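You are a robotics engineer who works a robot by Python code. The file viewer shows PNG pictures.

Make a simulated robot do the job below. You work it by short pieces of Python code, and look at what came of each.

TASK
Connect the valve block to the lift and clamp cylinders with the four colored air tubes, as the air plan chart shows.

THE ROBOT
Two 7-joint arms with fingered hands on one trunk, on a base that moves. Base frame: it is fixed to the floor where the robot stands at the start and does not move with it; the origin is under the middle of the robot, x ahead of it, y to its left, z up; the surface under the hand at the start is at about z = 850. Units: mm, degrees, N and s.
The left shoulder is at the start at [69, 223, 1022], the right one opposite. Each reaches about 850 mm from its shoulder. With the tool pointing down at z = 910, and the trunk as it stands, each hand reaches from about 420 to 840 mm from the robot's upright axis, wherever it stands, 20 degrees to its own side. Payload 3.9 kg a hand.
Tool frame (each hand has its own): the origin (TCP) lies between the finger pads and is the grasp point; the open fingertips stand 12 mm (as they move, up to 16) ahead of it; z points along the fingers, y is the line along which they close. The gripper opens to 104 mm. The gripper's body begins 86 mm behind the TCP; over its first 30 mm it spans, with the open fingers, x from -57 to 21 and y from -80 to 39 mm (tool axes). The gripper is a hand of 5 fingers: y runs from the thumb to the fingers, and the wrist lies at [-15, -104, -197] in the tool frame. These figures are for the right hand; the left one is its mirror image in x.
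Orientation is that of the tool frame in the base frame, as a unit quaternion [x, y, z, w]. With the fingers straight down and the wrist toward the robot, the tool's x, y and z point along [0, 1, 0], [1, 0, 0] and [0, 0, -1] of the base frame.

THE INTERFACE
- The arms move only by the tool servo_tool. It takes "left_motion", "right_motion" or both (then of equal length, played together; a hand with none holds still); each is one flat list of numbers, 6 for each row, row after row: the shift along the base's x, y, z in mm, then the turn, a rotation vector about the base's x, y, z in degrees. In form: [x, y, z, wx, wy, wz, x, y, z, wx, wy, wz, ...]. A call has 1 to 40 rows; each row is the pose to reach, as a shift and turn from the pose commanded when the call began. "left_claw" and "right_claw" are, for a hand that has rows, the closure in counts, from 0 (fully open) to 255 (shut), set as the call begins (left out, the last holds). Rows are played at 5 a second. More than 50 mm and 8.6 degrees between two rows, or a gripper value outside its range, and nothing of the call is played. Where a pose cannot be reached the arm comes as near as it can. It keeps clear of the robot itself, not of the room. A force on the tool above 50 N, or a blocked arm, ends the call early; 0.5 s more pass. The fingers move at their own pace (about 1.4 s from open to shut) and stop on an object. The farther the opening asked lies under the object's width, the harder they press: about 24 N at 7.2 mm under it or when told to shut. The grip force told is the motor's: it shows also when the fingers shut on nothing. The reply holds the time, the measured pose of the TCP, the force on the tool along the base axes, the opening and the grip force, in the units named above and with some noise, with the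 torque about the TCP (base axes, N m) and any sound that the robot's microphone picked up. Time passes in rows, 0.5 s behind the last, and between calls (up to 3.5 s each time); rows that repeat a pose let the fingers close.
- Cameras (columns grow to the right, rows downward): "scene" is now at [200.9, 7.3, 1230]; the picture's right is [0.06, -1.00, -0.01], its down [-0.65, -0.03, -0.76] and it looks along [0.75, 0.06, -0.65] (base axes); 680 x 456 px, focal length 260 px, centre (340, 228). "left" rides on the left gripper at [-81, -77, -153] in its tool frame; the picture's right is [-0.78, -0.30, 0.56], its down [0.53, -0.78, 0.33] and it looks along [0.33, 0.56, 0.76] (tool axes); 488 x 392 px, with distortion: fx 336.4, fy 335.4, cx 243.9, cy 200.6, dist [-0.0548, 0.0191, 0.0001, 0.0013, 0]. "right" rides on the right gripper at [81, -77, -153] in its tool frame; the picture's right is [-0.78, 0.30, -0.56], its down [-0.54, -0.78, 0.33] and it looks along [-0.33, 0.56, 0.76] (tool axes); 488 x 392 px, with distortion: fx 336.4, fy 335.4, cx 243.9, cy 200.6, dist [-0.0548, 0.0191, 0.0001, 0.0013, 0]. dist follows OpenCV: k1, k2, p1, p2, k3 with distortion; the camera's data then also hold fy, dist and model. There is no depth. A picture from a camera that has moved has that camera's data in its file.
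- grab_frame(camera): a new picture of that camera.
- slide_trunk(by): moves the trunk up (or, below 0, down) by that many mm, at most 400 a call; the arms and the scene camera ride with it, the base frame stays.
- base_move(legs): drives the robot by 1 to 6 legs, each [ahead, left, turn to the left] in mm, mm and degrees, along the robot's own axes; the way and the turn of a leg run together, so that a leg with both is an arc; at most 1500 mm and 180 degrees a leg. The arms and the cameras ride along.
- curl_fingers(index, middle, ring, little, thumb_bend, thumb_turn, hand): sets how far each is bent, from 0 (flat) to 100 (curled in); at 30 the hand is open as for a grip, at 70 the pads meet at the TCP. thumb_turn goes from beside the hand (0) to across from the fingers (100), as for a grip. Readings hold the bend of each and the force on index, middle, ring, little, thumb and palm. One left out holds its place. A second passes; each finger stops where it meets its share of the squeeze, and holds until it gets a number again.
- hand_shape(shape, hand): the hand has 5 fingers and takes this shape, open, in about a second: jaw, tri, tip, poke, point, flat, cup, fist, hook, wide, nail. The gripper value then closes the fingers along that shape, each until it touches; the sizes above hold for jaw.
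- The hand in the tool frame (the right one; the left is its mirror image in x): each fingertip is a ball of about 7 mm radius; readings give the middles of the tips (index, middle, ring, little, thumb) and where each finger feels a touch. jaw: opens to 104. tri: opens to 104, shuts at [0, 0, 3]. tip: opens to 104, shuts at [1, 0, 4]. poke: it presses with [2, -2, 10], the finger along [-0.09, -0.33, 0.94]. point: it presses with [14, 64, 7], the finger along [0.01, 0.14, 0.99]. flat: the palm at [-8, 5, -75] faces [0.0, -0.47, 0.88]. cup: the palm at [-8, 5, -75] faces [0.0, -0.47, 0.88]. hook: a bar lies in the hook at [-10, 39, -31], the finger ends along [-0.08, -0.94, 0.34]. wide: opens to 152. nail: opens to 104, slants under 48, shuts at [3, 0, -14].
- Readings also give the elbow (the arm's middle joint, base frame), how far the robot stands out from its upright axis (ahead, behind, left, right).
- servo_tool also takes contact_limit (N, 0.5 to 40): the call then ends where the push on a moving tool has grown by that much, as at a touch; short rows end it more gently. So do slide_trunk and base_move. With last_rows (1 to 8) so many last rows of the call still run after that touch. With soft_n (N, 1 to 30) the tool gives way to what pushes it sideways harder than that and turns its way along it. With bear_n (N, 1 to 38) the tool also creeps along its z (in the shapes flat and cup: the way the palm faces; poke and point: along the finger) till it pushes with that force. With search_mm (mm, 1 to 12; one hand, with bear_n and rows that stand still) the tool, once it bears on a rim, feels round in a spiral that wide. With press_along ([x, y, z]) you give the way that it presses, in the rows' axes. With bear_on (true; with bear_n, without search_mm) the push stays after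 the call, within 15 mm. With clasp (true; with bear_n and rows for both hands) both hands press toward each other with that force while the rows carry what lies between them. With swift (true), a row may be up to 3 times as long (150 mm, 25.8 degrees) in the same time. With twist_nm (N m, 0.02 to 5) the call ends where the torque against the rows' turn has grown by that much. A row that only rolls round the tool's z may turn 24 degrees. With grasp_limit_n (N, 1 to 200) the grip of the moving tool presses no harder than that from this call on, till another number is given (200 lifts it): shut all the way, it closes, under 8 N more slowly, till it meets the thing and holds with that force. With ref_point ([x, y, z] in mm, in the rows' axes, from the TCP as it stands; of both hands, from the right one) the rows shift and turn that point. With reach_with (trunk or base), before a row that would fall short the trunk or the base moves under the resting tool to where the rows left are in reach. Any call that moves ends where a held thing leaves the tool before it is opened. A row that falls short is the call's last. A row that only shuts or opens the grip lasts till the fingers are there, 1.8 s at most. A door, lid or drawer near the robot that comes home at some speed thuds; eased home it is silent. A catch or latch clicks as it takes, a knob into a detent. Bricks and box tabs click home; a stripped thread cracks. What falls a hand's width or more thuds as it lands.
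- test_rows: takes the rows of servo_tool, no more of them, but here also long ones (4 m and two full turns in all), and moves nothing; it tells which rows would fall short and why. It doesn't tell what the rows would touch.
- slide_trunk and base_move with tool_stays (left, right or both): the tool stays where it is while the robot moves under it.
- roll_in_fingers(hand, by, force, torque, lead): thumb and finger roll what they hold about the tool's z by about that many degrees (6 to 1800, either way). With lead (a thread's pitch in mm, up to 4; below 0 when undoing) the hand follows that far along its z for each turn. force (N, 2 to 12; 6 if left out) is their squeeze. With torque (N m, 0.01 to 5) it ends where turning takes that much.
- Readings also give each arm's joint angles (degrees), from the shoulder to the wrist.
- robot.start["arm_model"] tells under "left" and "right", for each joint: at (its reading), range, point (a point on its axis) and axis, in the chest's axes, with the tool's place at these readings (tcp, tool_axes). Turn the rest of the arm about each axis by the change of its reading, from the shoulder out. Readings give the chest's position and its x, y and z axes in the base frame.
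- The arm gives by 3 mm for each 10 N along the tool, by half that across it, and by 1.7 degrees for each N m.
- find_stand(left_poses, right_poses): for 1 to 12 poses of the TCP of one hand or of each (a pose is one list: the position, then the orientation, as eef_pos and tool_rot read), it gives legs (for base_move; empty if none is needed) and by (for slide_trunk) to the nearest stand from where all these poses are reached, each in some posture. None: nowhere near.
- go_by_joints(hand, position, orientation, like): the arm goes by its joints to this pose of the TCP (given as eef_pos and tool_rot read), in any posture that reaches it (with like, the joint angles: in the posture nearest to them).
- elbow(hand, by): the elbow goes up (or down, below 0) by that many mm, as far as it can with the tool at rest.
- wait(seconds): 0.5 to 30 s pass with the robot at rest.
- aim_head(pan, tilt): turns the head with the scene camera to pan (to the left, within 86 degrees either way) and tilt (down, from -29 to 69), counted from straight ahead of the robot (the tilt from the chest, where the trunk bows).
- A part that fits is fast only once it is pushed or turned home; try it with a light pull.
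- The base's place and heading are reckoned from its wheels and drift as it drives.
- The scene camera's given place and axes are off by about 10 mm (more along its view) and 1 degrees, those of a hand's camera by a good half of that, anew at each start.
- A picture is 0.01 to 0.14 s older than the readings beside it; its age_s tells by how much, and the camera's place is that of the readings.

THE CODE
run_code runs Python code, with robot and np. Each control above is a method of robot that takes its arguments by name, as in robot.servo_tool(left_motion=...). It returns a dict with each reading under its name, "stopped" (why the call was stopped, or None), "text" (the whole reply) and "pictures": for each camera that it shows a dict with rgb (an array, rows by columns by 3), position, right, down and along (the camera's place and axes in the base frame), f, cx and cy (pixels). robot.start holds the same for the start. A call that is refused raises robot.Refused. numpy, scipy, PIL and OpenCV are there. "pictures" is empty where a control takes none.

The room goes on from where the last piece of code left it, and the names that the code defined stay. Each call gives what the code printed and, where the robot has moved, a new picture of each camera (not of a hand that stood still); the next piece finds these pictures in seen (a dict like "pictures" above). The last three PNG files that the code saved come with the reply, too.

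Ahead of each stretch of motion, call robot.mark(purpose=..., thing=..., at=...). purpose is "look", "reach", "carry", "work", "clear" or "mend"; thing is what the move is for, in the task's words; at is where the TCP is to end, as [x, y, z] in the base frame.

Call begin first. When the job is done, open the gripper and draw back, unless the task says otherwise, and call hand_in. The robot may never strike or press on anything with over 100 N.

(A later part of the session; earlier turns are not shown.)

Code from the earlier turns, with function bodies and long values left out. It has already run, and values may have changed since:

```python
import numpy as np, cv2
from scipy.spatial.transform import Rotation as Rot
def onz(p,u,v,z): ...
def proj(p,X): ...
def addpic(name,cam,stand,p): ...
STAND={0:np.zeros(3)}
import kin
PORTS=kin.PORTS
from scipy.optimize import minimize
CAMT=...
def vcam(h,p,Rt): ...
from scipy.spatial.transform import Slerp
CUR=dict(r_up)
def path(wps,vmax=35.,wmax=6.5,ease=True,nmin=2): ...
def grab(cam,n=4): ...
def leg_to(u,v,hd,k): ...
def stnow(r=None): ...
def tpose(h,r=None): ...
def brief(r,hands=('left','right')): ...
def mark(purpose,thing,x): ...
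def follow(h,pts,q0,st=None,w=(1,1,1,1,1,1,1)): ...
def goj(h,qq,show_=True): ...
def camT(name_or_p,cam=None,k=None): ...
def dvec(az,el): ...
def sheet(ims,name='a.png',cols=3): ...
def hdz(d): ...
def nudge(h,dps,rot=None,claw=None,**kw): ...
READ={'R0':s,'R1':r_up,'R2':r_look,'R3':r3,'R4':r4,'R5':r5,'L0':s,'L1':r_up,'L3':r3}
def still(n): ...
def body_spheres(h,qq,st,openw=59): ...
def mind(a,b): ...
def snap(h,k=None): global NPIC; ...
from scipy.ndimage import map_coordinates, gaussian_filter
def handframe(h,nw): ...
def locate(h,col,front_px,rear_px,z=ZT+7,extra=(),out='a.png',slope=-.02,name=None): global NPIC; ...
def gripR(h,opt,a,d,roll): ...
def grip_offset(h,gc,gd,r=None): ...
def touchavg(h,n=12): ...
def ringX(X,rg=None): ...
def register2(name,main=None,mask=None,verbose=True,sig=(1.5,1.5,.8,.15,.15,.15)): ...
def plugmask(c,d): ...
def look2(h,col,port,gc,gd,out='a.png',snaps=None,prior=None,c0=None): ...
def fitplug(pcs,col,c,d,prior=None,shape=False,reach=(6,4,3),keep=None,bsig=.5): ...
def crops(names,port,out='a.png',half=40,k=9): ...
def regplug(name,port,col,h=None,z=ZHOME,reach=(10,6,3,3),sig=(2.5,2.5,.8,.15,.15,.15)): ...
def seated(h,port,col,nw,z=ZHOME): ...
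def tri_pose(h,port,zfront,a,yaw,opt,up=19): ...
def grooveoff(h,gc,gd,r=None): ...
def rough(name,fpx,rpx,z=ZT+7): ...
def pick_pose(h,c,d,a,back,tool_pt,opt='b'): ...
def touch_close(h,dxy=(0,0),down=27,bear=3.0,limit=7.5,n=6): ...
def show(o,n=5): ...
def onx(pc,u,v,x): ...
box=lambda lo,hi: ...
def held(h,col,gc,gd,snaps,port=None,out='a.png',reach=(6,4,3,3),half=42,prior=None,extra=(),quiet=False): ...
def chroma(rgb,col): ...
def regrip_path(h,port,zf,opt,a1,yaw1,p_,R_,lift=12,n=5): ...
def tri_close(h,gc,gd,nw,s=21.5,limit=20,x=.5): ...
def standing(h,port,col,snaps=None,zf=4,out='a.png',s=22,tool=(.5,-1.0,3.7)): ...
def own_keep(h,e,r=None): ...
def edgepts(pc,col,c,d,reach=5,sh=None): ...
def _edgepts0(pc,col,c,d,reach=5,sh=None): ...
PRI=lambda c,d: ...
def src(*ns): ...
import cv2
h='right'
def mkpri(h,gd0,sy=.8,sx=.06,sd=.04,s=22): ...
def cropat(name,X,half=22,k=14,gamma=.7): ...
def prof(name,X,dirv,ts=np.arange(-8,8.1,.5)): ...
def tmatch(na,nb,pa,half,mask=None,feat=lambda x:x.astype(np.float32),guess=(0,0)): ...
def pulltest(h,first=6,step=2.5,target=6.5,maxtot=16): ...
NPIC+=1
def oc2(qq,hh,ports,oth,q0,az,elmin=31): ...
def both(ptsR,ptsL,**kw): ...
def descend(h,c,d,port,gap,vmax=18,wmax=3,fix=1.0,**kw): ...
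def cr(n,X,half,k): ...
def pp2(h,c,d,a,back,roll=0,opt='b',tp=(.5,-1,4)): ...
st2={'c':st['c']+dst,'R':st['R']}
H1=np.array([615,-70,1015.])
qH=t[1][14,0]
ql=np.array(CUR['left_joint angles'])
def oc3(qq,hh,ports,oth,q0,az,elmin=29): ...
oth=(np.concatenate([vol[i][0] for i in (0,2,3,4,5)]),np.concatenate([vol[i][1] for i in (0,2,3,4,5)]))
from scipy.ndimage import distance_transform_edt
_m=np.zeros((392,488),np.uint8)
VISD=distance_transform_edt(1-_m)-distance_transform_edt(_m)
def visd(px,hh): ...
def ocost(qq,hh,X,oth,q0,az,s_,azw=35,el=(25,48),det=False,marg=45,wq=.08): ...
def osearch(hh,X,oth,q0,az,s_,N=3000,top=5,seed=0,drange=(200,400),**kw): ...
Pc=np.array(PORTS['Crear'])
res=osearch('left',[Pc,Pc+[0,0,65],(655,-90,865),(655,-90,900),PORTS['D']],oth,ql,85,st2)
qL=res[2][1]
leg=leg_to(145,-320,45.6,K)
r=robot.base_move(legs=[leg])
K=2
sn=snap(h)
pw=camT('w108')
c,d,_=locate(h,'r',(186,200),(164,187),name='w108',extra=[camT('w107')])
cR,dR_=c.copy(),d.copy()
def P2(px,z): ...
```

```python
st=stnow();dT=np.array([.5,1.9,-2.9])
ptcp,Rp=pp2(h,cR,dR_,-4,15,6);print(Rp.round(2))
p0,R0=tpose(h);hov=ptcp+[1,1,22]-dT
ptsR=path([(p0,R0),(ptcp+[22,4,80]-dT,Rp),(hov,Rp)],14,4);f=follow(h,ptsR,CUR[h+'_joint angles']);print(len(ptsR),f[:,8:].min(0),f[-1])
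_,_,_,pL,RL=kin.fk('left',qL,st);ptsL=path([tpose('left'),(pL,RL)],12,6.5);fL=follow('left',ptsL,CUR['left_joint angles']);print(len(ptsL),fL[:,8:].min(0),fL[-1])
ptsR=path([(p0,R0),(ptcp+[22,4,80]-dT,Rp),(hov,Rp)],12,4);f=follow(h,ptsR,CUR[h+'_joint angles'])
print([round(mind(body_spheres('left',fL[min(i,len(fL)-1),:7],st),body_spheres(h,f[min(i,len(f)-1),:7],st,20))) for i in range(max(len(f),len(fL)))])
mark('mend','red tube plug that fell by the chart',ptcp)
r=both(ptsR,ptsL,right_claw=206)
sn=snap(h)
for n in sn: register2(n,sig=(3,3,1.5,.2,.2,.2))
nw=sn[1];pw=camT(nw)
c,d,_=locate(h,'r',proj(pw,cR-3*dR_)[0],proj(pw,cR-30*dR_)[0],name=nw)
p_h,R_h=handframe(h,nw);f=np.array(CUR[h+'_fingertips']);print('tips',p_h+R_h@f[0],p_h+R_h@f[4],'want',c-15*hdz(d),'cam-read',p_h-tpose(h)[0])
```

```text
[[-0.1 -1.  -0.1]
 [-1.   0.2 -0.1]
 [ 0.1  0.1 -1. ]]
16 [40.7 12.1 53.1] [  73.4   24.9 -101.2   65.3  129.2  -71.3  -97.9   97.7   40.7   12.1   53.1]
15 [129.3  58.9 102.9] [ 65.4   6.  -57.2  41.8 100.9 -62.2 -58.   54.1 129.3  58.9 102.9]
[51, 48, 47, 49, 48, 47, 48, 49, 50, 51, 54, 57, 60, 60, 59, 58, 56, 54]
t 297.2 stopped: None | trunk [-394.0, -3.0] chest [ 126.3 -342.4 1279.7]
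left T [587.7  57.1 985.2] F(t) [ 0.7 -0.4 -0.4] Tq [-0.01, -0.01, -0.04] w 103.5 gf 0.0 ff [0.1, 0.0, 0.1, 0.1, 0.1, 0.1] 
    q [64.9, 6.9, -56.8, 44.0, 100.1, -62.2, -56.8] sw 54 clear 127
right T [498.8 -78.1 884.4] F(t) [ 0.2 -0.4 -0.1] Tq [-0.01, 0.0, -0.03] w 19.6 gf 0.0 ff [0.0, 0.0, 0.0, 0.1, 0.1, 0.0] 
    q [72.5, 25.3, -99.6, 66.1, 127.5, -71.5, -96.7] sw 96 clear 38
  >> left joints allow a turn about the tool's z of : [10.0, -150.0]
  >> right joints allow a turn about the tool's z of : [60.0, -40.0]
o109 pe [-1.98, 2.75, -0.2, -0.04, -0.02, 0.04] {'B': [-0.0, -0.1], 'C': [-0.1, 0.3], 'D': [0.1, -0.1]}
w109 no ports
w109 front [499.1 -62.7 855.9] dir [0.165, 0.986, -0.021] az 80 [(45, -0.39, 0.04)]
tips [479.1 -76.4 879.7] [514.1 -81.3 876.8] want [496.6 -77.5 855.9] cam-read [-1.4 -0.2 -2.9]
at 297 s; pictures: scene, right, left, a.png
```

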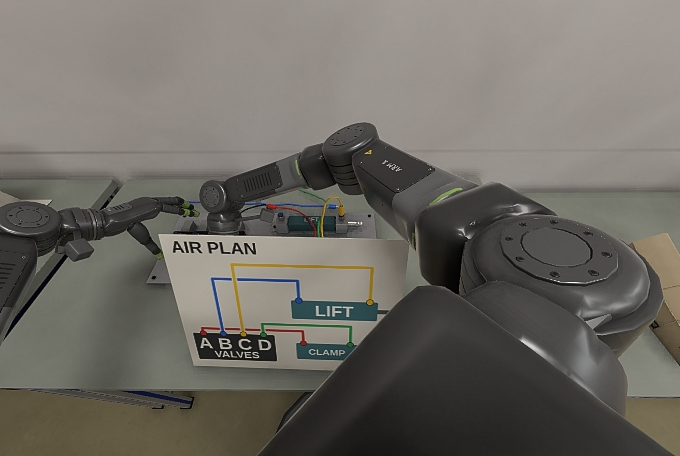

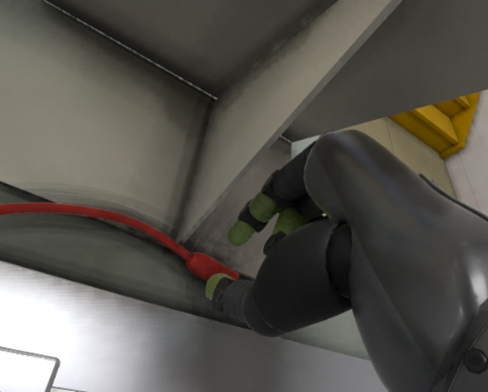

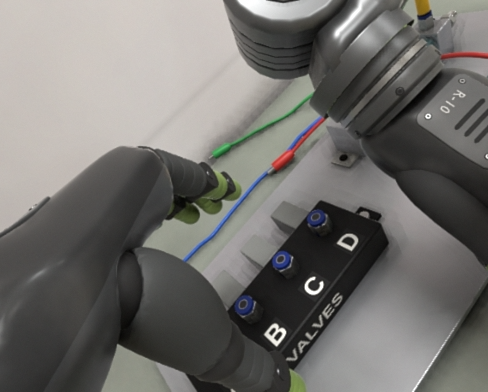

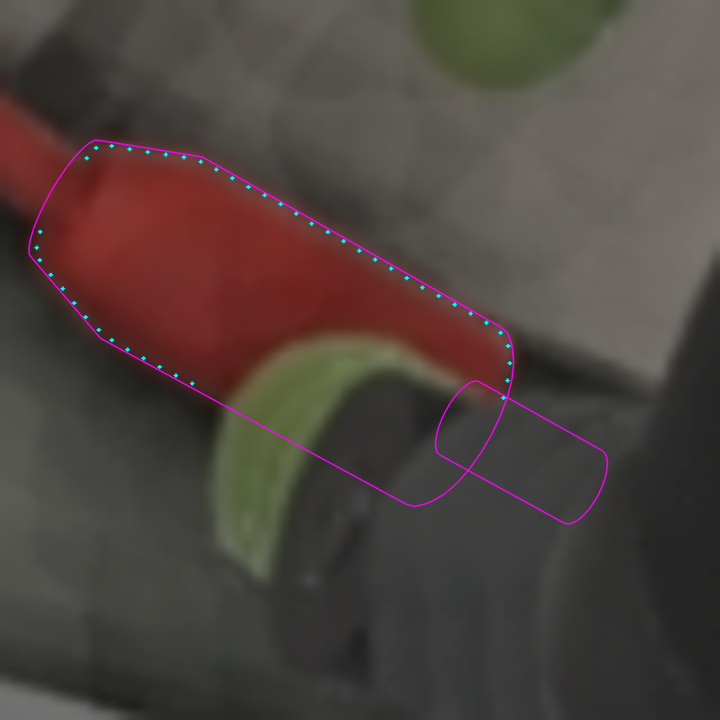

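```python
zz=[4,8,12,15,17.5,20,22,24,26,28]
r=nudge(h,[[0,1.3*min(1,z/12),-z] for z in zz],contact_limit=2.5)
print(r['right_fingertips'][0],r['right_fingertips'][4])
if r['stopped']:
    r=nudge(h,[[1,0,0],[2.5,0,0],[3.5,0,0],[3.5,0,0],[3.5,0,0]],claw=255,bear_n=3.3,press_along=[0,0,-1],grasp_limit_n=9)
    print(r['right_fingertips'][0],r['right_fingertips'][4])
NPIC+=1;nw=f'w{NPIC}';addpic(nw,h,K,grab(h,6));READ[nw]=CUR
p_h,R_h=handframe(h,nw)
_edge_bad=edgepts
def edgepts_plain(pc,col,c,d,reach=5,sh=None): return _edgepts0(pc,col,c,d,reach,sh)
edgepts=edgepts_plain
gc,gd=(c+[3.5,0,0]-p_h)@R_h,d@R_h
gc,gd,c,d=held(h,'r',gc,gd,[(None,nw)],None,prior=lambda cc,dd:[((p_h+R_h@(cc-13*dd))[2]-856.2)/2.5,((cc-15*dd)[1]+1.4)/.5]);grip_offset(h,gc,gd)
edgepts=_edge_bad
```

```text
t 299.4 stopped: stopped in row 8 (right hand): the force on the tool changed by as much as was asked; the commanded pose now lies on the row's line, as far along as the tool got | trunk [-394.0, -2.0] chest [ 126.5 -342.2 1279.7]
right T [499.6 -76.3 864.2] F(t) [-0.5 -0.2  0. ] Tq [0.0, 0.02, 0.03] w 19.6 gf 0.1 ff [0.0, 0.0, 0.0, 0.0, 0.0, 0.0] 
    q [70.3, 23.8, -99.0, 62.8, 126.7, -71.6, -98.6] sw 96 clear 28
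  >> right joints allow a turn about the tool's z of : [60.0, -30.0]
  >> stopped in row 8 (right hand) : the force on the tool changed by as much as was asked; the commanded pose now lies on the row's line, as far along as the tool got
[0.8, 18.1, 3.7] [0.0, -17.3, 3.0]
t 301.6 stopped: None | trunk [-394.0, -2.0] chest [ 125.7 -342.7 1279.7]
right T [501.3 -75.1 866.5] F(t) [-2.  -2.5  4.9] Tq [-0.02, 0.06, -0.01] w 10.2 gf 5.5 ff [6.3, 0.0, 0.1, 0.0, 3.5, 0.1] 
    q [70.1, 23.6, -98.7, 61.8, 126.8, -72.3, -99.2] sw 95 clear 27
  >> left_mean force : [0.31, 0.07, 0.31]
  >> right_mean force : [-0.85, -0.43, 2.95]
  >> right_touch : [[0.5, 7.0, 5.8], None, None, None, [-0.2, -5.0, 6.1]]
  >> right joints allow a turn about the tool's z of : [60.0, -30.0]
[0.9, 10.7, 4.5] [-0.8, -9.7, 2.1]
in hand [-11.7  -0.9   2.7] [-0.999, 0.031, -0.004] [(42, -0.79, 0.17)] 
front [504.1 -66.1 861.2] dir [0.124, 0.99, -0.063] tilt 86.4 tcp(cam)-tcp(read) [ 0.5 -2.3 -1.7]
outward of index -1.8, of thumb 0.6; pinch 11.7 behind the front
at 302 s; pictures: scene, right, a.png
```

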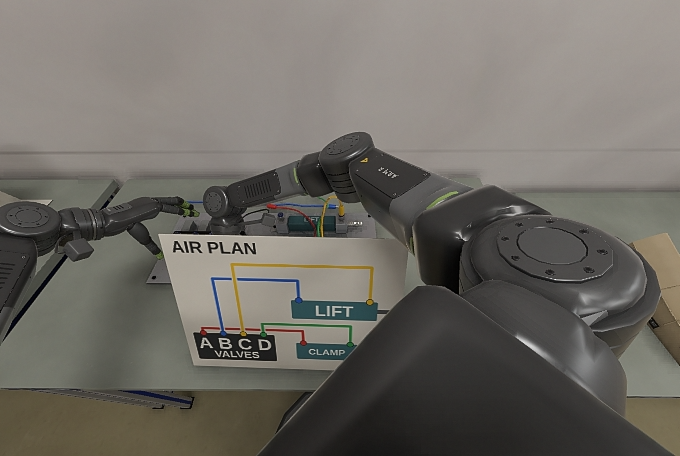

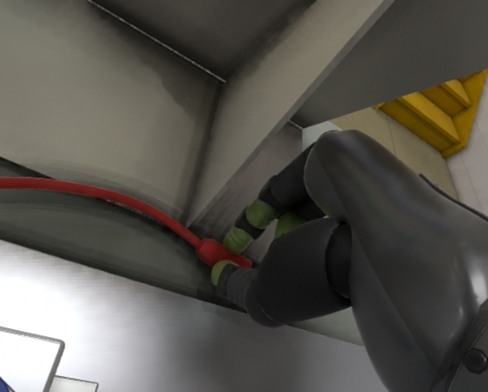

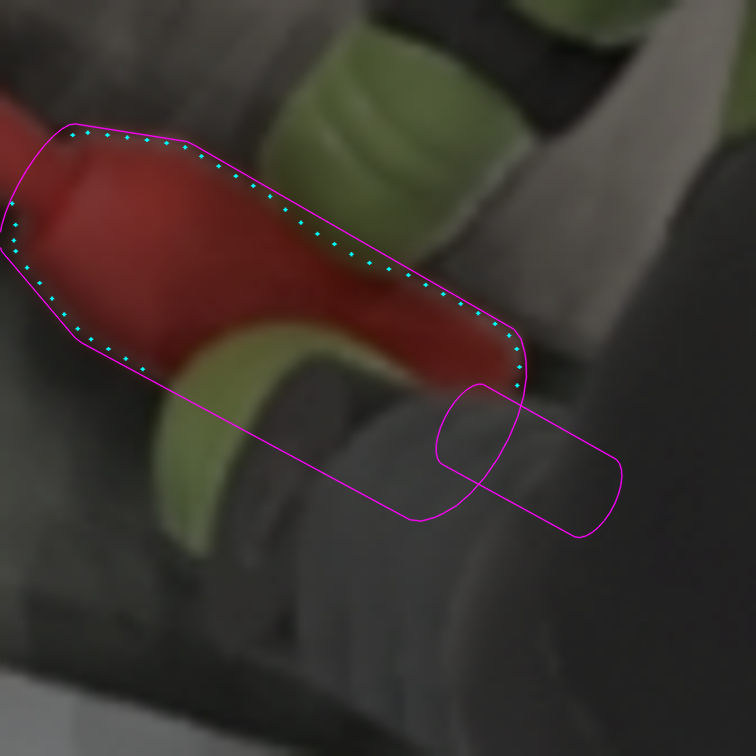

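```python
pw=camT(nw);p_h,R_h=handframe(h,nw);f=np.array(CUR[h+'_fingertips']);print('tips',p_h+R_h@f[0],p_h+R_h@f[4])
edgepts=edgepts_plain
g2,d2,c,d=held(h,'r',(cR+[2,-1,0]-p_h)@R_h,dR_@R_h,[(None,nw)],None,prior=lambda cc,dd:[((p_h+R_h@(cc-13*dd))[2]-856.2)/.15,((R_h@dd)[2]+.02)/.03]);grip_offset(h,g2,d2)
edgepts=_edge_bad
print('want',c-15*hdz(d))
for px in ((0,245),(100,271),(200,297),(300,322)): print('plate edge',onz(pw,*px,858))
for px in ((10,165),(100,197),(275,268)): print('foot edge',onz(pw,*px,852))
im=cv2.resize(pw['rgb'][190:340,150:320],None,fx=6,fy=6,interpolation=cv2.INTER_CUBIC);sheet([(255*(im/255.)**.55).astype(np.uint8)],'b.png')
```

```text
tips [490.6 -76.8 861.5] [511.2 -78.3 861.7]
in hand [-14.6   1.7   8.1] [-0.999, 0.008, -0.051] [(43, -0.39, 0.14)] 
front [501.4 -63.2 856. ] dir [0.152, 0.988, -0.019] tilt 88.9 tcp(cam)-tcp(read) [ 0.5 -2.3 -1.7]
outward of index 4.4, of thumb 6.7; pinch 14.4 behind the front
want [499.1 -78.  856. ]
plate edge [ 531.3 -184.   858. ]
plate edge [ 528.8 -141.9  858. ]
plate edge [526.1 -89.7 858. ]
plate edge [522.6 -21.6 858. ]
foot edge [ 490.2 -199.3  852. ]
foot edge [ 488.2 -155.   852. ]
foot edge [490.  -38.4 852. ]
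at 302 s; pictures: a.png, b.png
```

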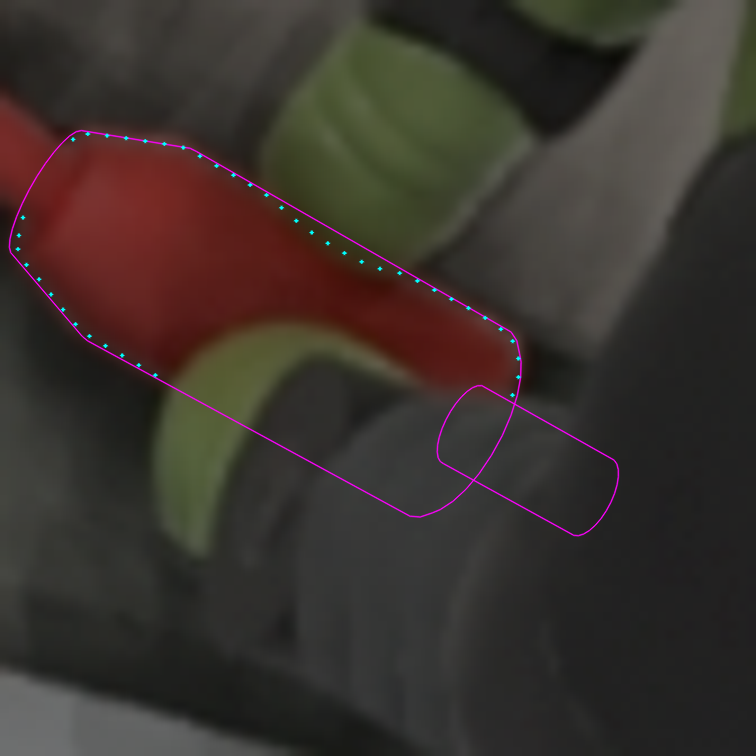

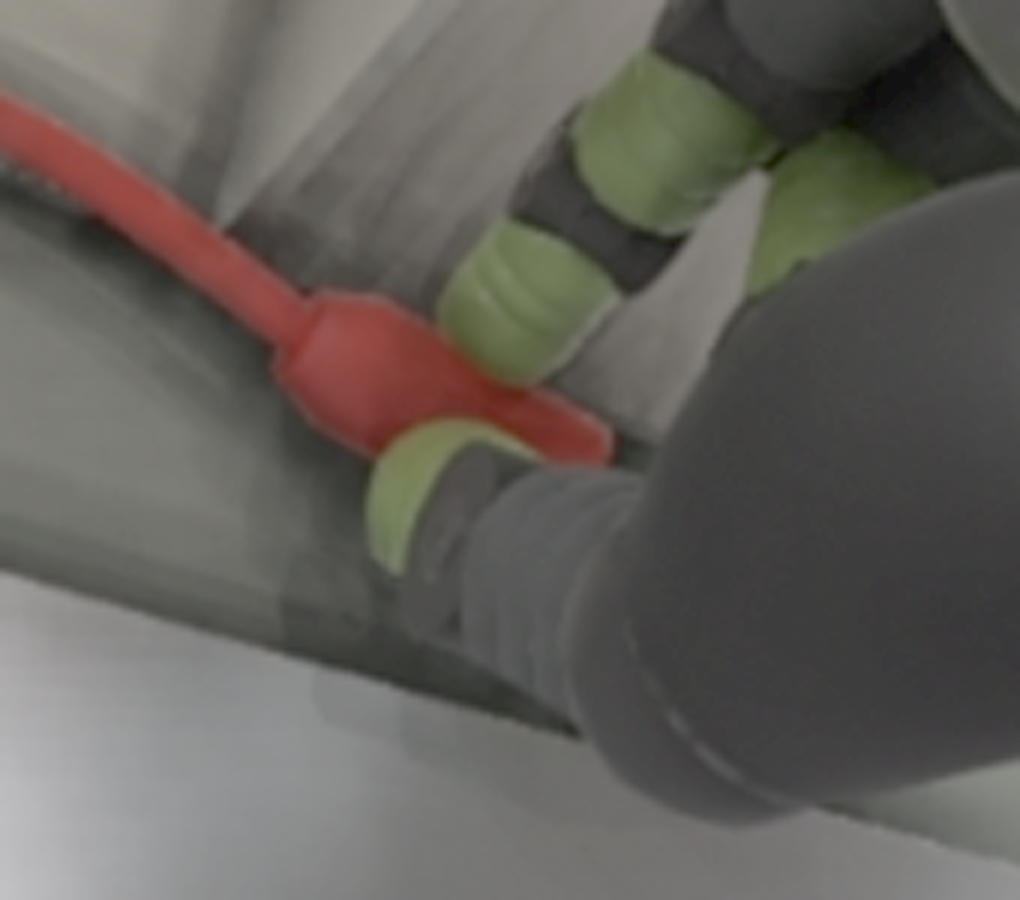

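```python
r=nudge(h,[[-1.2,-.3,0],[-2.2,-.5,0],[-2.2,-.5,-1.5]],claw=211)
r=nudge(h,still(6),bear_n=5,press_along=[0,0,-1])
print(r['right_fingertips'][0],r['right_fingertips'][4])
NPIC+=1;nw=f'w{NPIC}';addpic(nw,h,K,grab(h,6));READ[nw]=CUR
def ontable(h,col,c,d,nw,z=856.2,s_=15,out='a.png',sz=.15):
    global edgepts
    p_h,R_h=handframe(h,nw);f=np.array(READ[nw][h+'_fingertips']);edgepts=edgepts_plain
    try: g2,d2,c,d=held(h,col,(c-p_h)@R_h,d@R_h,[(None,nw)],None,out=out,prior=lambda cc,dd:[((p_h+R_h@(cc-13*dd))[2]-z)/sz,((R_h@dd)[2]+.02)/.03])
    finally: edgepts=_edge_bad
    grip_offset(h,g2,d2,READ[nw]);print('tips',p_h+R_h@f[0],p_h+R_h@f[4],'want',c-s_*hdz(d));return g2,d2,c,d
g2,d2,c,d=ontable(h,'r',c,d,nw)
```

```text
t 302.6 stopped: None | trunk [-394.0, -2.0] chest [ 126.1 -342.5 1279.7]
right T [500.4 -77.2 863.5] F(t) [ 0.7 -0.2  2.7] Tq [0.01, -0.02, -0.02] w 15.6 gf 0.0 ff [0.8, 0.0, 0.0, 0.0, 1.2, 0.0] 
    q [69.9, 23.6, -98.7, 62.1, 126.4, -71.9, -99.0] sw 95 clear 26
  >> right_touch : [[3.4, 15.1, 11.9], None, None, None, [3.7, -16.2, 12.0]]
  >> right joints allow a turn about the tool's z of : [60.0, -30.0]
t 303.9 stopped: None | trunk [-394.0, -2.0] chest [ 125.8 -342.7 1279.7]
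right T [500.4 -77.1 863. ] F(t) [-0.3  0.   5.5] Tq [-0.02, -0.04, 0.03] w 20.3 gf 0.0 ff [2.5, 0.0, 0.0, 0.0, 2.8, 0.0] 
    q [69.7, 23.5, -98.6, 61.8, 126.4, -72.0, -99.2] sw 95 clear 25
  >> left_mean force : [0.11, -0.21, 0.06]
  >> right_mean force : [-0.03, -0.52, 4.32]
  >> right_touch : [[3.0, 15.3, 12.2], None, None, None, [4.1, -15.9, 11.2]]
  >> right joints allow a turn about the tool's z of : [60.0, -30.0]
[-0.7, 15.0, 3.0] [0.2, -14.2, 1.5]
in hand [-14.6   1.    4.1] [-0.998, -0.029, -0.054] [(48, -0.37, 0.08)] 
front [501.1 -63.5 855.9] dir [0.189, 0.982, -0.019] tilt 88.9 tcp(cam)-tcp(read) [-0.1 -0.8 -2.1]
outward of index 1.9, of thumb 3.4; pinch 14.2 behind the front
tips [485.3 -74.9 859.4] [514.  -80.4 858. ] want [498.3 -78.2 855.9]
at 304 s; pictures: scene, right, a.png
```

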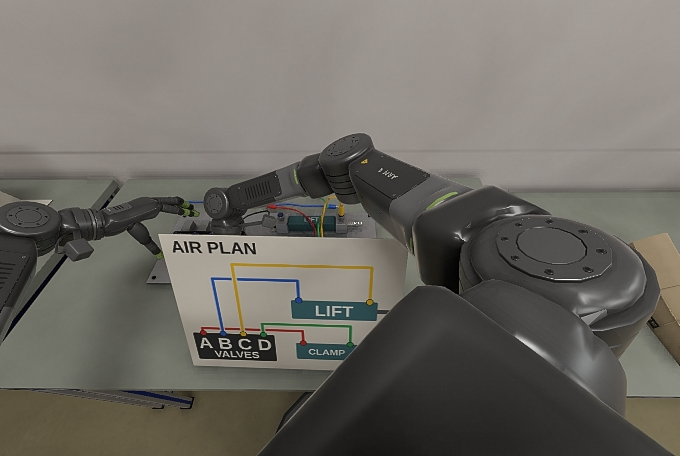

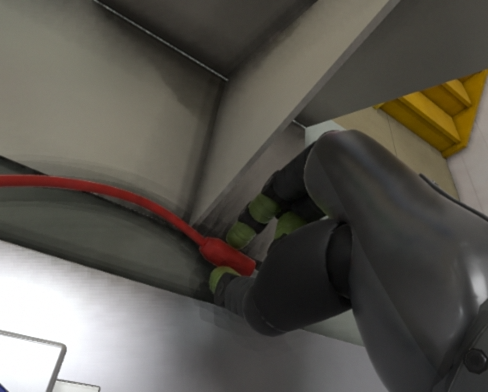

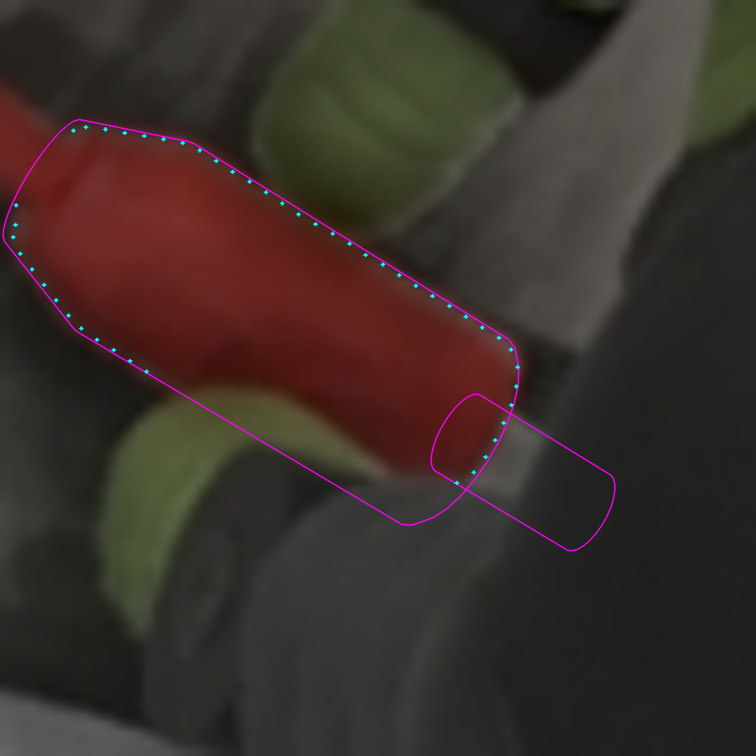

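```python
r=nudge(h,[[-.8,0,0],[-1,0,0],[-1,0,0],[-1,0,0]],claw=255,grasp_limit_n=8)
print(r['right_fingertips'][0],r['right_fingertips'][4])
def ownpic(h,reg=False):
    global NPIC
    NPIC+=1;nw=f'w{NPIC}';addpic(nw,h,K,grab(h,6));READ[nw]=CUR
    if reg: register2(nw,sig=(3,3,1.5,.2,.2,.2))
    return nw
nw=ownpic(h)
g2,d2,c,d=ontable(h,'r',c,d,nw,sz=.4)
# plate front edge from the registered overview
pw=camT('w108');g=gaussian_filter(pw['rgb'].astype(float).mean(-1),.6);E=[]
for v in np.arange(-190,-5,8.):
    us=np.arange(520,537,.1);X=np.c_[us,np.full_like(us,v),np.full_like(us,858.2)];px=proj(pw,X);val=map_coordinates(g,[px[:,1],px[:,0]],order=3)
    lo,hi=val[:20].mean(),val[-20:].mean();j=np.argmax(np.gradient(val));E.append((v,us[j],lo,hi))
E=np.array(E);print(E.round(1));EDGE=np.polyfit(E[:,0],E[:,1],1);print(EDGE,np.polyval(EDGE,[-80,0,30]))
```

```text
t 305.4 stopped: None | trunk [-394.0, -2.0] chest [ 124.4 -342.1 1281.1]
right T [498.5 -76.3 864.1] F(t) [-1.6 -0.1  6.7] Tq [-0.01, 0.13, -0.02] w 7.9 gf 7.8 ff [11.7, 0.0, 0.1, 0.0, 7.1, 0.0] 
    q [69.7, 23.5, -98.4, 62.0, 126.5, -71.9, -99.1] sw 95 clear 26
  >> left_mean force : [-0.23, -0.22, 0.09]
  >> right_mean force : [-1.06, -0.13, 6.61]
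  >> right_touch : [[2.0, 10.0, 8.9], None, None, None, [0.6, -5.6, 4.7]]
  >> right joints allow a turn about the tool's z of : [60.0, -30.0]
[0.1, 11.7, 4.2] [-0.3, -11.1, 3.3]
in hand [-14.9   1.8   6.2] [-0.999, 0.026, -0.048] [(42, -0.3, 0.12)] 
front [498.4 -61.1 856. ] dir [0.135, 0.991, -0.019] tilt 88.9 tcp(cam)-tcp(read) [ 0.   0.5 -1.1]
outward of index 2.7, of thumb 3.6; pinch 14.7 behind the front
tips [486.6 -74.2 860. ] [509.1 -77.4 858.5] want [496.3 -75.9 856. ]
[[-190.   531.1   53.3  153.1]
 [-182.   530.9   55.3  152. ]
 [-174.   530.8   56.1  151.5]
 [-166.   530.7   59.9  153.1]
 [-158.   530.5   60.   148. ]
 [-150.   530.5   59.3  145.1]
 [-142.   530.4   58.8  138.1]
 [-134.   530.2   59.2  139.4]
 [-126.   530.1   63.7  130.4]
 [-118.   530.1   61.7  121.5]
 [-110.   530.    63.   113.4]
 [-102.   529.8   61.1  103.8]
 [ -94.   529.6   57.5  101.2]
 [ -86.   529.7   51.9   95.1]
 [ -78.   529.3   48.5   93.4]
 [ -70.   529.3   49.3   89.8]
 [ -62.   529.2   49.2   90.9]
 [ -54.   529.3   53.7   86.4]
 [ -46.   529.    56.3   81.8]
 [ -38.   528.9   55.9   81.9]
 [ -30.   528.8   61.2   83.2]
 [ -22.   528.6   67.5   89.4]
 [ -14.   528.7   72.3   92.1]
 [  -6.   528.2   75.5   70.4]]
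[ -0.  528.3] [529.5 528.3 527.9]
at 305 s; pictures: scene, right, a.png
```

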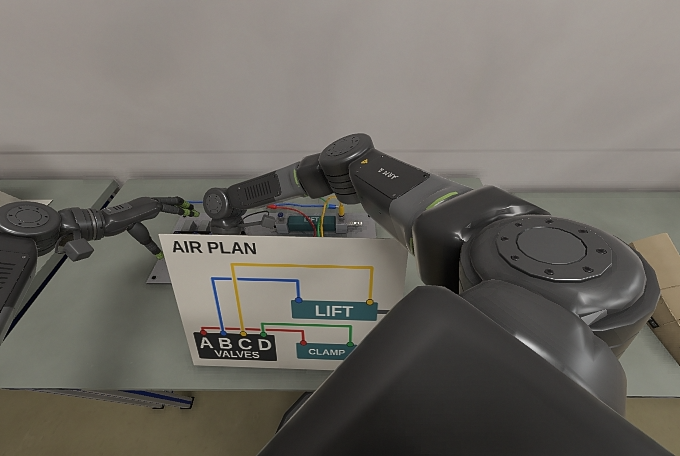

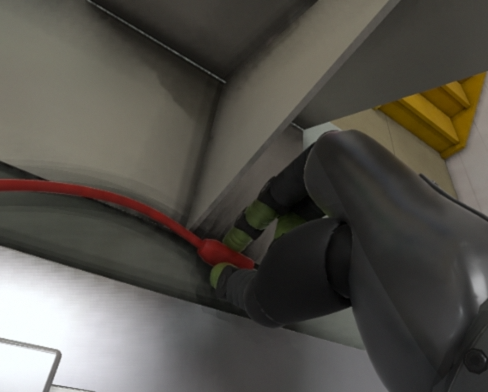

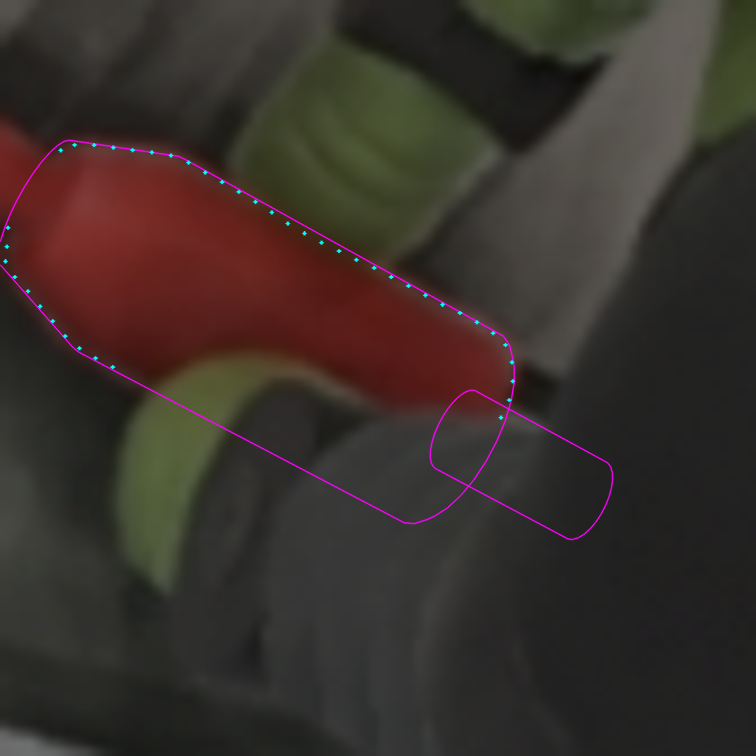

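```python
gc,gd=np.array([-14.9,.6,5.2]),np.array([-.999,.02,-.045]);gd/=np.linalg.norm(gd);gp=gc-15*gd
dE=np.array([-.015,1,0.]);dE/=np.linalg.norm(dE)
Re=gripR(h,'b',-3,dE,-14);print(Re.round(2))
Xe=np.array([532,22,871.]);pe=Xe-Re@gp-np.array([0,.5,-2])
p0,R0=tpose(h);sl=Slerp([0,1],Rot.from_matrix([R0,Re]))
pts=[(p0+[0,0,z],R0) for z in (4,10)]+path([(p0+[0,0,10],R0),(p0+[5,3,21],R0),(np.array([527,-40,886.]),sl(.4).as_matrix()),(pe+[0,-8,5],sl(.95).as_matrix()),(pe,Re)],14,3.5)
f=follow(h,pts,CUR[h+'_joint angles']);print(len(pts),f[:,8:].min(0),f[-1])
spL=body_spheres('left',CUR['left_joint angles'],st);print([round(mind(spL,body_spheres(h,x[:7],st,12))) for x in f])
for a in (30,36,42):
    R2=gripR(h,'b',a,dE,-14);p2=np.array([532,22,865.2])-R2@[.5,-1,3.7];f2=follow(h,path([(pe,Re),(p2,R2)],10,5),f[-1,:7]);print(a,f2[:,8:].min(0),f2[-1],mind(spL,body_spheres(h,f2[-1,:7],st,12)))
```

```text
[[ 0.  -1.   0.2]
 [-1.  -0.  -0.1]
 [ 0.1 -0.2 -1. ]]
13 [11.3 10.1 36.3] [  75.5   -0.7 -103.6   32.4  115.9  -78.6 -105.8   99.1   11.3   63.4   40.7]
[46, 47, 48, 47, 37, 26, 15, 5, -5, -14, -28, -37, -41]
30 [17.4 47.9 32. ] [  70.3   24.3  -97.1   70.3  109.4  -46.9 -116.8   92.6   29.8   54.3   32. ] 46.41235405030497
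36 [17.7 46.9 21.5] [  68.1   27.2  -95.7   73.1  110.4  -42.5 -122.7   91.6   25.5   46.9   21.5] 56.50477953859638
42 [17.3 40.2  3.6] [  65.    29.7  -93.    75.   111.9  -39.  -130.    89.6   18.    40.2    3.6] 62.170230067263404
at 305 s; pictures: none, as the robot has not moved
```

```python
for v in (-35,-25,-15):
    Xe=np.array([532.3,v,871.]);pe=Xe-Re@gp-np.array([0,.5,-2])
    pts=[(p0+[0,0,z],R0) for z in (4,10)]+path([(p0+[0,0,10],R0),(p0+[5,3,21],R0),(np.array([522,(v-76)/2,885.]),sl(.35).as_matrix()),(pe+[0,-3,4],sl(.9).as_matrix()),(pe,Re)],14,3.5)
    f=follow(h,pts,CUR[h+'_joint angles']);print(v,len(pts),f[:,8:].min(0),f[-1],min(round(mind(spL,body_spheres(h,x[:7],st,12))) for x in f))
    for a in (30,36,42):
        R2=gripR(h,'b',a,dE,-14);p2=np.array([532,v,865.2])-R2@[.5,-1,3.7];f2=follow(h,path([(pe,Re),(p2,R2)],10,5),f[-1,:7]);print('   ',a,f2[:,8:].min(0),f2[-1])
```

```text
-35 12 [27.4 10.1 36.3] [  77.9   14.1 -105.7   58.6  113.6  -71.9  -96.2  101.1   39.    46.1   40.6] 11
    30 [40.1  1.7 32. ] [  70.6   34.2  -99.7   83.5  106.4  -43.4 -113.3   95.6   42.5    1.7   32. ]
    36 [35.1 -2.5 23.8] [  67.2   37.   -96.8   85.5  106.6  -39.8 -119.7   93.6   35.1   -2.5   23.8]
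    42 [29.1 -3.9 15.1] [  64.1   39.4  -94.7   86.7  109.4  -36.1 -128.1   92.6   29.1   -3.9   15.1]
-25 12 [27.4 10.1 36.3] [  77.7   12.  -105.6   55.   114.4  -72.7  -97.5  101.1   36.8   47.    40.6] 1
    30 [38.4  9.8 32. ] [  70.6   32.5  -99.3   81.4  106.9  -43.9 -113.8   95.1   40.5    9.8   32. ]
    36 [32.1  3.9 20.1] [  66.9   35.4  -95.8   83.6  106.6  -40.7 -119.8   92.6   32.1    3.9   20.1]
    42 [27.1 -0.3  8.4] [  64.3   37.7  -94.5   84.8  109.8  -36.5 -128.2   92.1   27.1   -0.3    8.4]
-15 12 [27.4 10.1 36.3] [  77.3    9.8 -105.1   51.2  114.6  -73.7  -98.8  100.6   33.6   49.    40.6] -8
    30 [35.7 18.8 32. ] [  70.2   30.9  -98.3   79.2  106.9  -44.8 -114.2   94.1   37.2   18.8   32. ]
    36 [30.2 12.1 18.5] [  67.    33.7  -95.5   81.5  107.1  -41.2 -120.2   92.1   30.2   12.1   18.5]
    42 [24.2  6.7  3.7] [  64.1   36.1  -93.6   82.9  109.7  -37.3 -128.3   91.1   24.2    6.7    3.7]
at 305 s; pictures: none, as the robot has not moved
```

```python
v=-12
Xe=np.array([532.1,v,871.]);pe=Xe-Re@gp-np.array([0,.5,-2])
pts=[(p0+[0,0,z],R0) for z in (4,10)]+path([(p0+[0,0,10],R0),(p0+[5,3,21],R0),(np.array([522,(v-76)/2,885.]),sl(.35).as_matrix()),(pe+[0,-3,4],sl(.9).as_matrix()),(pe,Re)],14,3.5)
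pl,Rl=tpose('left');ptsL=path([(pl,Rl),(pl+[-18,52,4],Rl)],9,5);fL=follow('left',ptsL,CUR['left_joint angles']);print(len(ptsL),fL[-1])
f=follow(h,pts,CUR[h+'_joint angles']);print([round(mind(body_spheres('left',fL[min(i,len(fL)-1),:7],st),body_spheres(h,x[:7],st,12))) for i,x in enumerate(f)])
mark('mend','red tube plug, to the edge of the base plate for a centred grip',pe+[0,0,-5])
r=both(pts,ptsL)
print(r['right_fingertips'][0],r['right_fingertips'][4])
sn=snap(h)
for n in sn: register2(n,sig=(3,3,1.5,.2,.2,.2))
sheet([cv2.resize(camT(n)['rgb'],(976,784),interpolation=cv2.INTER_CUBIC) for n in sn],'b.png',cols=2)
```

```text
9 [ 68.7   6.2 -54.7  30.7 104.1 -68.1 -67.2  53.4 172.3 113.7 112.8]
[50, 58, 65, 68, 63, 58, 54, 50, 45, 41, 40, 38]
t 309.1 stopped: None | trunk [-394.0, -2.0] chest [ 126.  -341.1 1278. ]
left T [569.9 109.5 991.6] F(t) [-0.8 -1.1  0.2] Tq [-0.02, 0.01, -0.02] w 103.5 gf 0.0 ff [0.0, 0.1, 0.0, 0.1, 0.1, 0.0] 
    q [68.0, 7.3, -53.3, 34.1, 102.2, -68.3, -64.9] sw 52 clear 173
right T [533.5 -13.1 873.6] F(t) [ 0.1  0.3 -0.2] Tq [-0.02, -0.01, -0.01] w 7.8 gf 8.0 ff [7.1, 0.1, 0.0, 0.0, 7.0, 0.0] 
    q [77.2, 9.8, -105.0, 51.4, 114.6, -73.5, -98.6] sw 100 clear 34
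  >> right_touch : [[0.8, 7.4, 5.1], None, None, None, [0.8, -5.6, 4.1]]
  >> left joints allow a turn about the tool's z of : [0.0, -150.0]
  >> right joints allow a turn about the tool's z of : [50.0, -20.0]
[0.8, 10.9, 3.9] [1.3, -10.8, 2.9]
o113 pe [-2.37, 2.63, -0.6, 0.0, 0.02, -0.02] {'A': [0.2, -0.2], 'B': [-0.2, 0.1], 'C': [-0.2, 0.3], 'Crear': [0.1, -0.1]}
w113 no ports
at 309 s; pictures: scene, right, left, b.png
```

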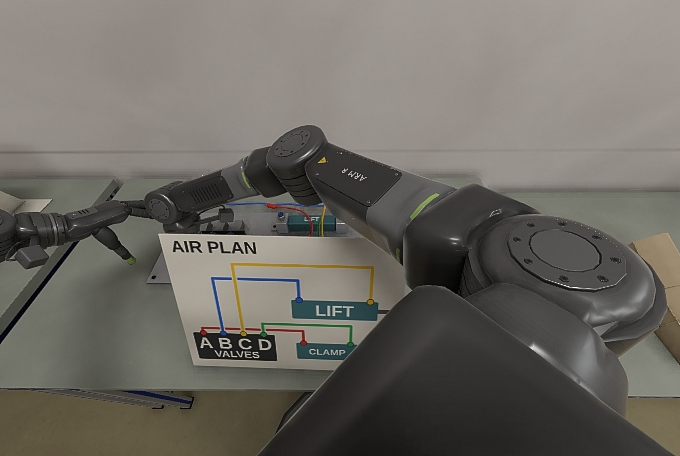

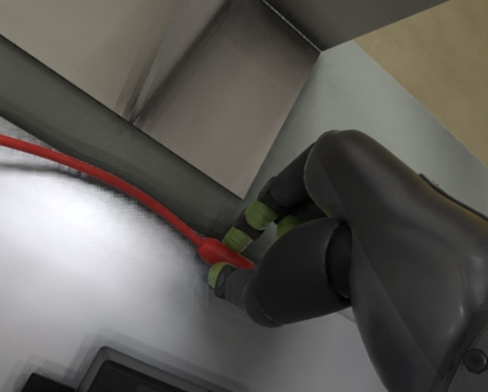

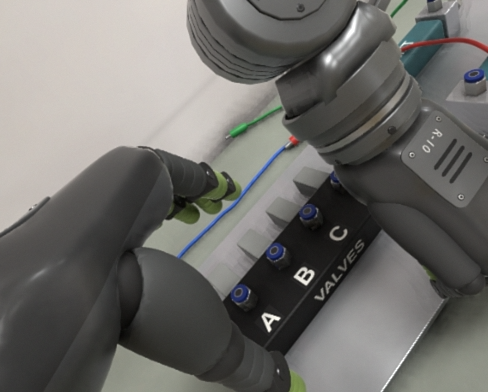

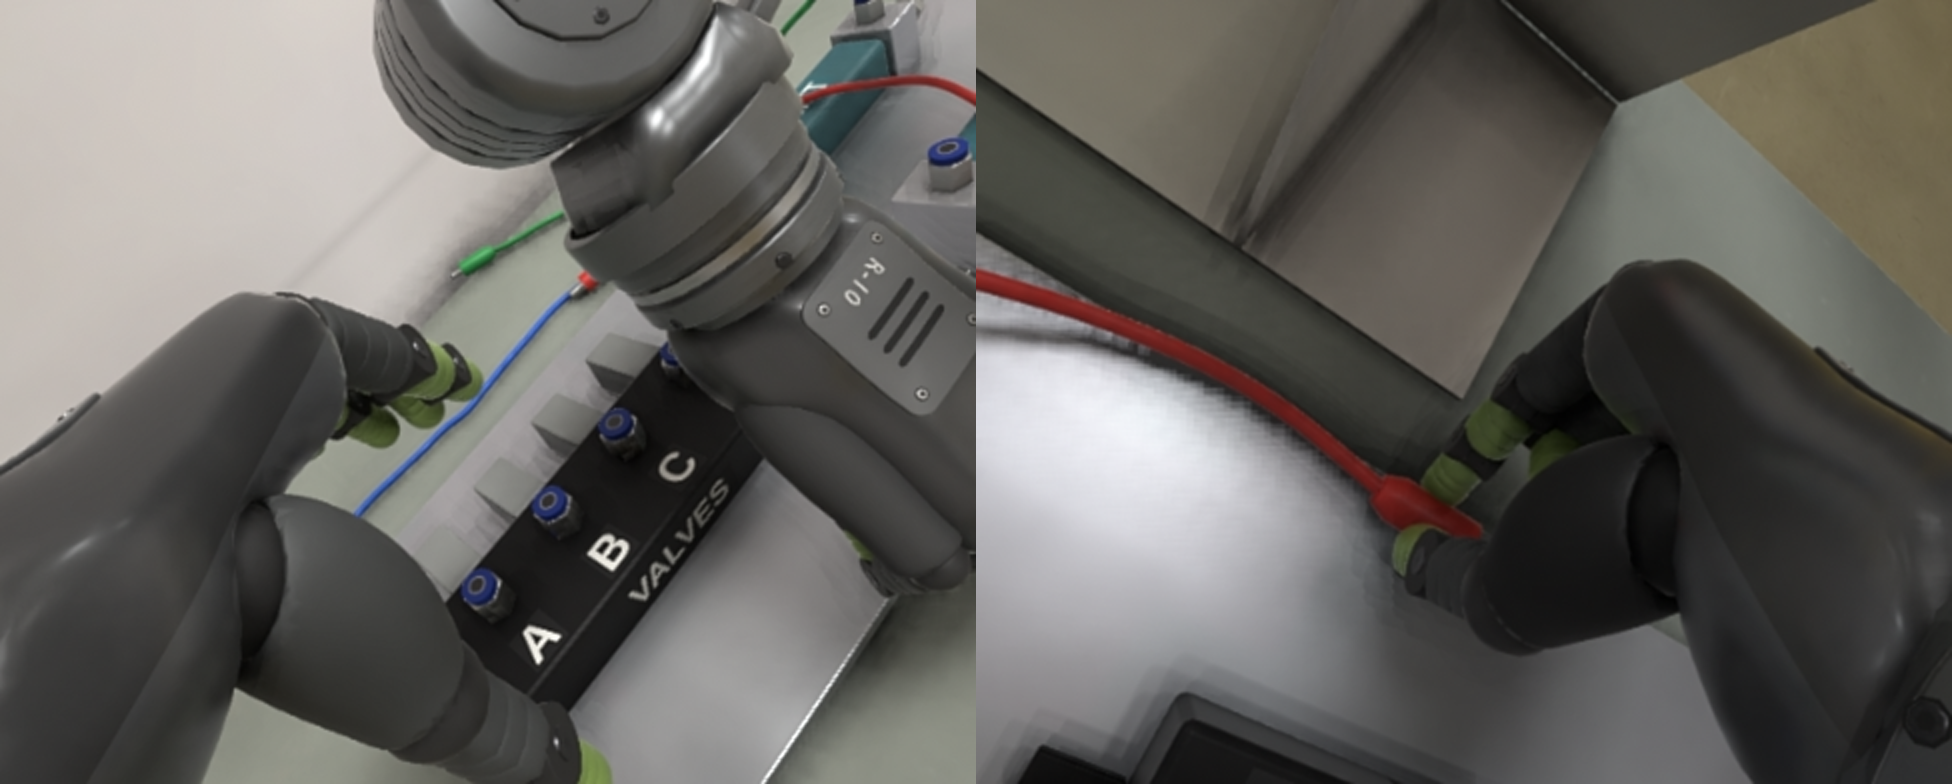

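```python
nw=sn[1];pw=camT(nw);p_h,R_h=handframe(h,nw)
print('foot corner',onz(pw,(1461-976)/2,397/2,851.5),onz(pw,(1617-976)/2,102/2,851.5),'gusset',onz(pw,(1243-976)/2,247/2,852))
def edgeline(pw,vs,u0=520,u1=540,z=858.2):
    g=gaussian_filter(pw['rgb'].astype(float)[...,2],.6);E=[]
    for v in vs:
        us=np.arange(u0,u1,.1);X=np.c_[us,np.full_like(us,v),np.full_like(us,z)];px=proj(pw,X);val=map_coordinates(g,[px[:,1],px[:,0]],order=3);E.append((v,us[np.argmax(abs(np.gradient(val)))],*px[100]))
    return np.array(E)
print(edgeline(pw,[-150,-140,-130,-120,-110,-50,-45,-40,-35,-30]).round(1))
edgepts=edgepts_plain
gc,gd,c,d=held(h,'r',gc,gd,[(None,nw)],None,prior=lambda cc,dd:[((cc-15*dd)[1]-0)/.4,(dd[2]+.045)/.1]);grip_offset(h,gc,gd)
edgepts=_edge_bad
f=np.array(CUR[h+'_fingertips']);print('tips',p_h+R_h@f[0],p_h+R_h@f[4],'plug mid',c-15*d)
```

```text
foot corner [489.9 -17.9 851.5] [339.2 -16.  851.5] gusset [ 488.7 -100.5  852. ]
[[-150.   533.9    5.2  122.9]
 [-140.   539.2   24.   134.3]
 [-130.   536.    42.4  145.5]
 [-120.   533.6   60.3  156.3]
 [-110.   531.5   77.7  166.8]
 [ -50.   532.1  173.7  224.5]
 [ -45.   533.9  181.   228.8]
 [ -40.   534.1  188.3  233.2]
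 [ -35.   536.   195.4  237.4]
 [ -30.   526.5  202.5  241.6]]
in hand [-13.1  -0.6   4. ] [-0.998, -0.042, -0.053] [(41, -0.49, 0.14)] 
front [534.4  -0.6 867.7] dir [0.028, 1.0, 0.011] tilt 90.7 tcp(cam)-tcp(read) [-0.7 -0.4 -1.6]
outward of index 0.8, of thumb 1.8; pinch 14.1 behind the front
tips [523.2 -14.6 865.6] [544.  -14.8 871.9] plug mid [534.  -15.6 867.5]
at 309 s; pictures: a.png
```

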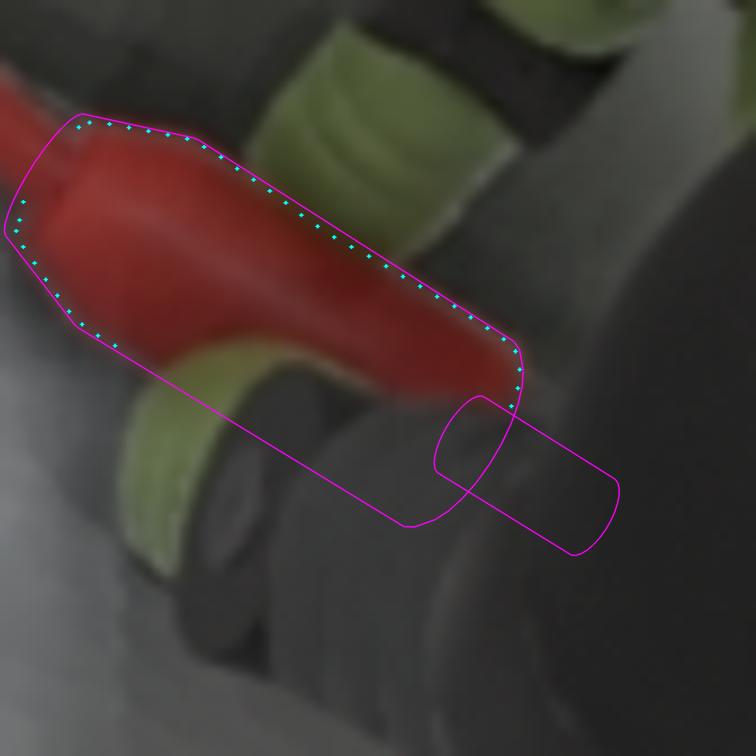

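```python
r=nudge(h,[[-.8,0,-.5],[-1.4,0,-1.5],[-1.4,0,-3],[-1.4,0,-4.5],[-1.4,0,-6],[-1.4,0,-7.5],[-1.4,0,-9]],contact_limit=2.5)
print(r['right_fingertips'][0],r['right_fingertips'][4])
nw=ownpic(h);pw=camT(nw)
g2,d2,c,d=ontable(h,'r',c+[-1.4,0,-2],d,nw,z=865.2,sz=.4)
im=cv2.resize(pw['rgb'][100:340,0:320],None,fx=4,fy=4,interpolation=cv2.INTER_CUBIC);im=(255*(im/255.)**.6).astype(np.uint8).copy()
px=(proj(pw,np.array([[np.polyval(EDGE,v_),v_,858.2] for v_ in range(-160,60,10)]))-[0,100]+.5)*4
for p in px: cv2.circle(im,tuple(int(a) for a in p),2,(0,255,255),-1)
p=(proj(pw,np.array([490.3,-15,851.5]))[0]-[0,100]+.5)*4;cv2.circle(im,tuple(int(a) for a in p),3,(255,255,0),-1)
sheet([im],'b.png')
```

```text
t 310.7 stopped: stopped in row 6 (right hand): the force on the tool changed by as much as was asked; the commanded pose now lies on the row's line, as far along as the tool got | trunk [-393.0, -1.0] chest [ 126.  -341.1 1278. ]
right T [531.5 -12.8 871.4] F(t) [ 0.4  0.6 -0.3] Tq [0.02, -0.01, -0.03] w 7.9 gf 7.8 ff [7.0, 0.1, 0.0, 0.1, 6.9, 0.0] 
    q [76.9, 9.6, -104.9, 51.4, 114.2, -73.3, -98.4] sw 100 clear 32
  >> right_touch : [[0.6, 7.9, 4.8], None, None, None, [0.2, -5.9, 4.1]]
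  >> right joints allow a turn about the tool's z of : [50.0, -20.0]
  >> stopped in row 6 (right hand) : the force on the tool changed by as much as was asked; the commanded pose now lies on the row's line, as far along as the tool got
[0.8, 10.9, 3.9] [1.3, -10.8, 2.9]
in hand [-13.5  -0.4   5.2] [-0.999, -0.039, -0.022] [(41, -0.42, 0.14)] 
front [531.1  -0.5 865. ] dir [0.03, 0.999, -0.019] tilt 88.9 tcp(cam)-tcp(read) [-2.  -0.9 -0.8]
outward of index 1.6, of thumb 2.6; pinch 14.5 behind the front
tips [519.9 -14.9 864.2] [540.7 -15.  870.5] want [530.6 -15.5 865. ]
at 311 s; pictures: scene, a.png, b.png
```

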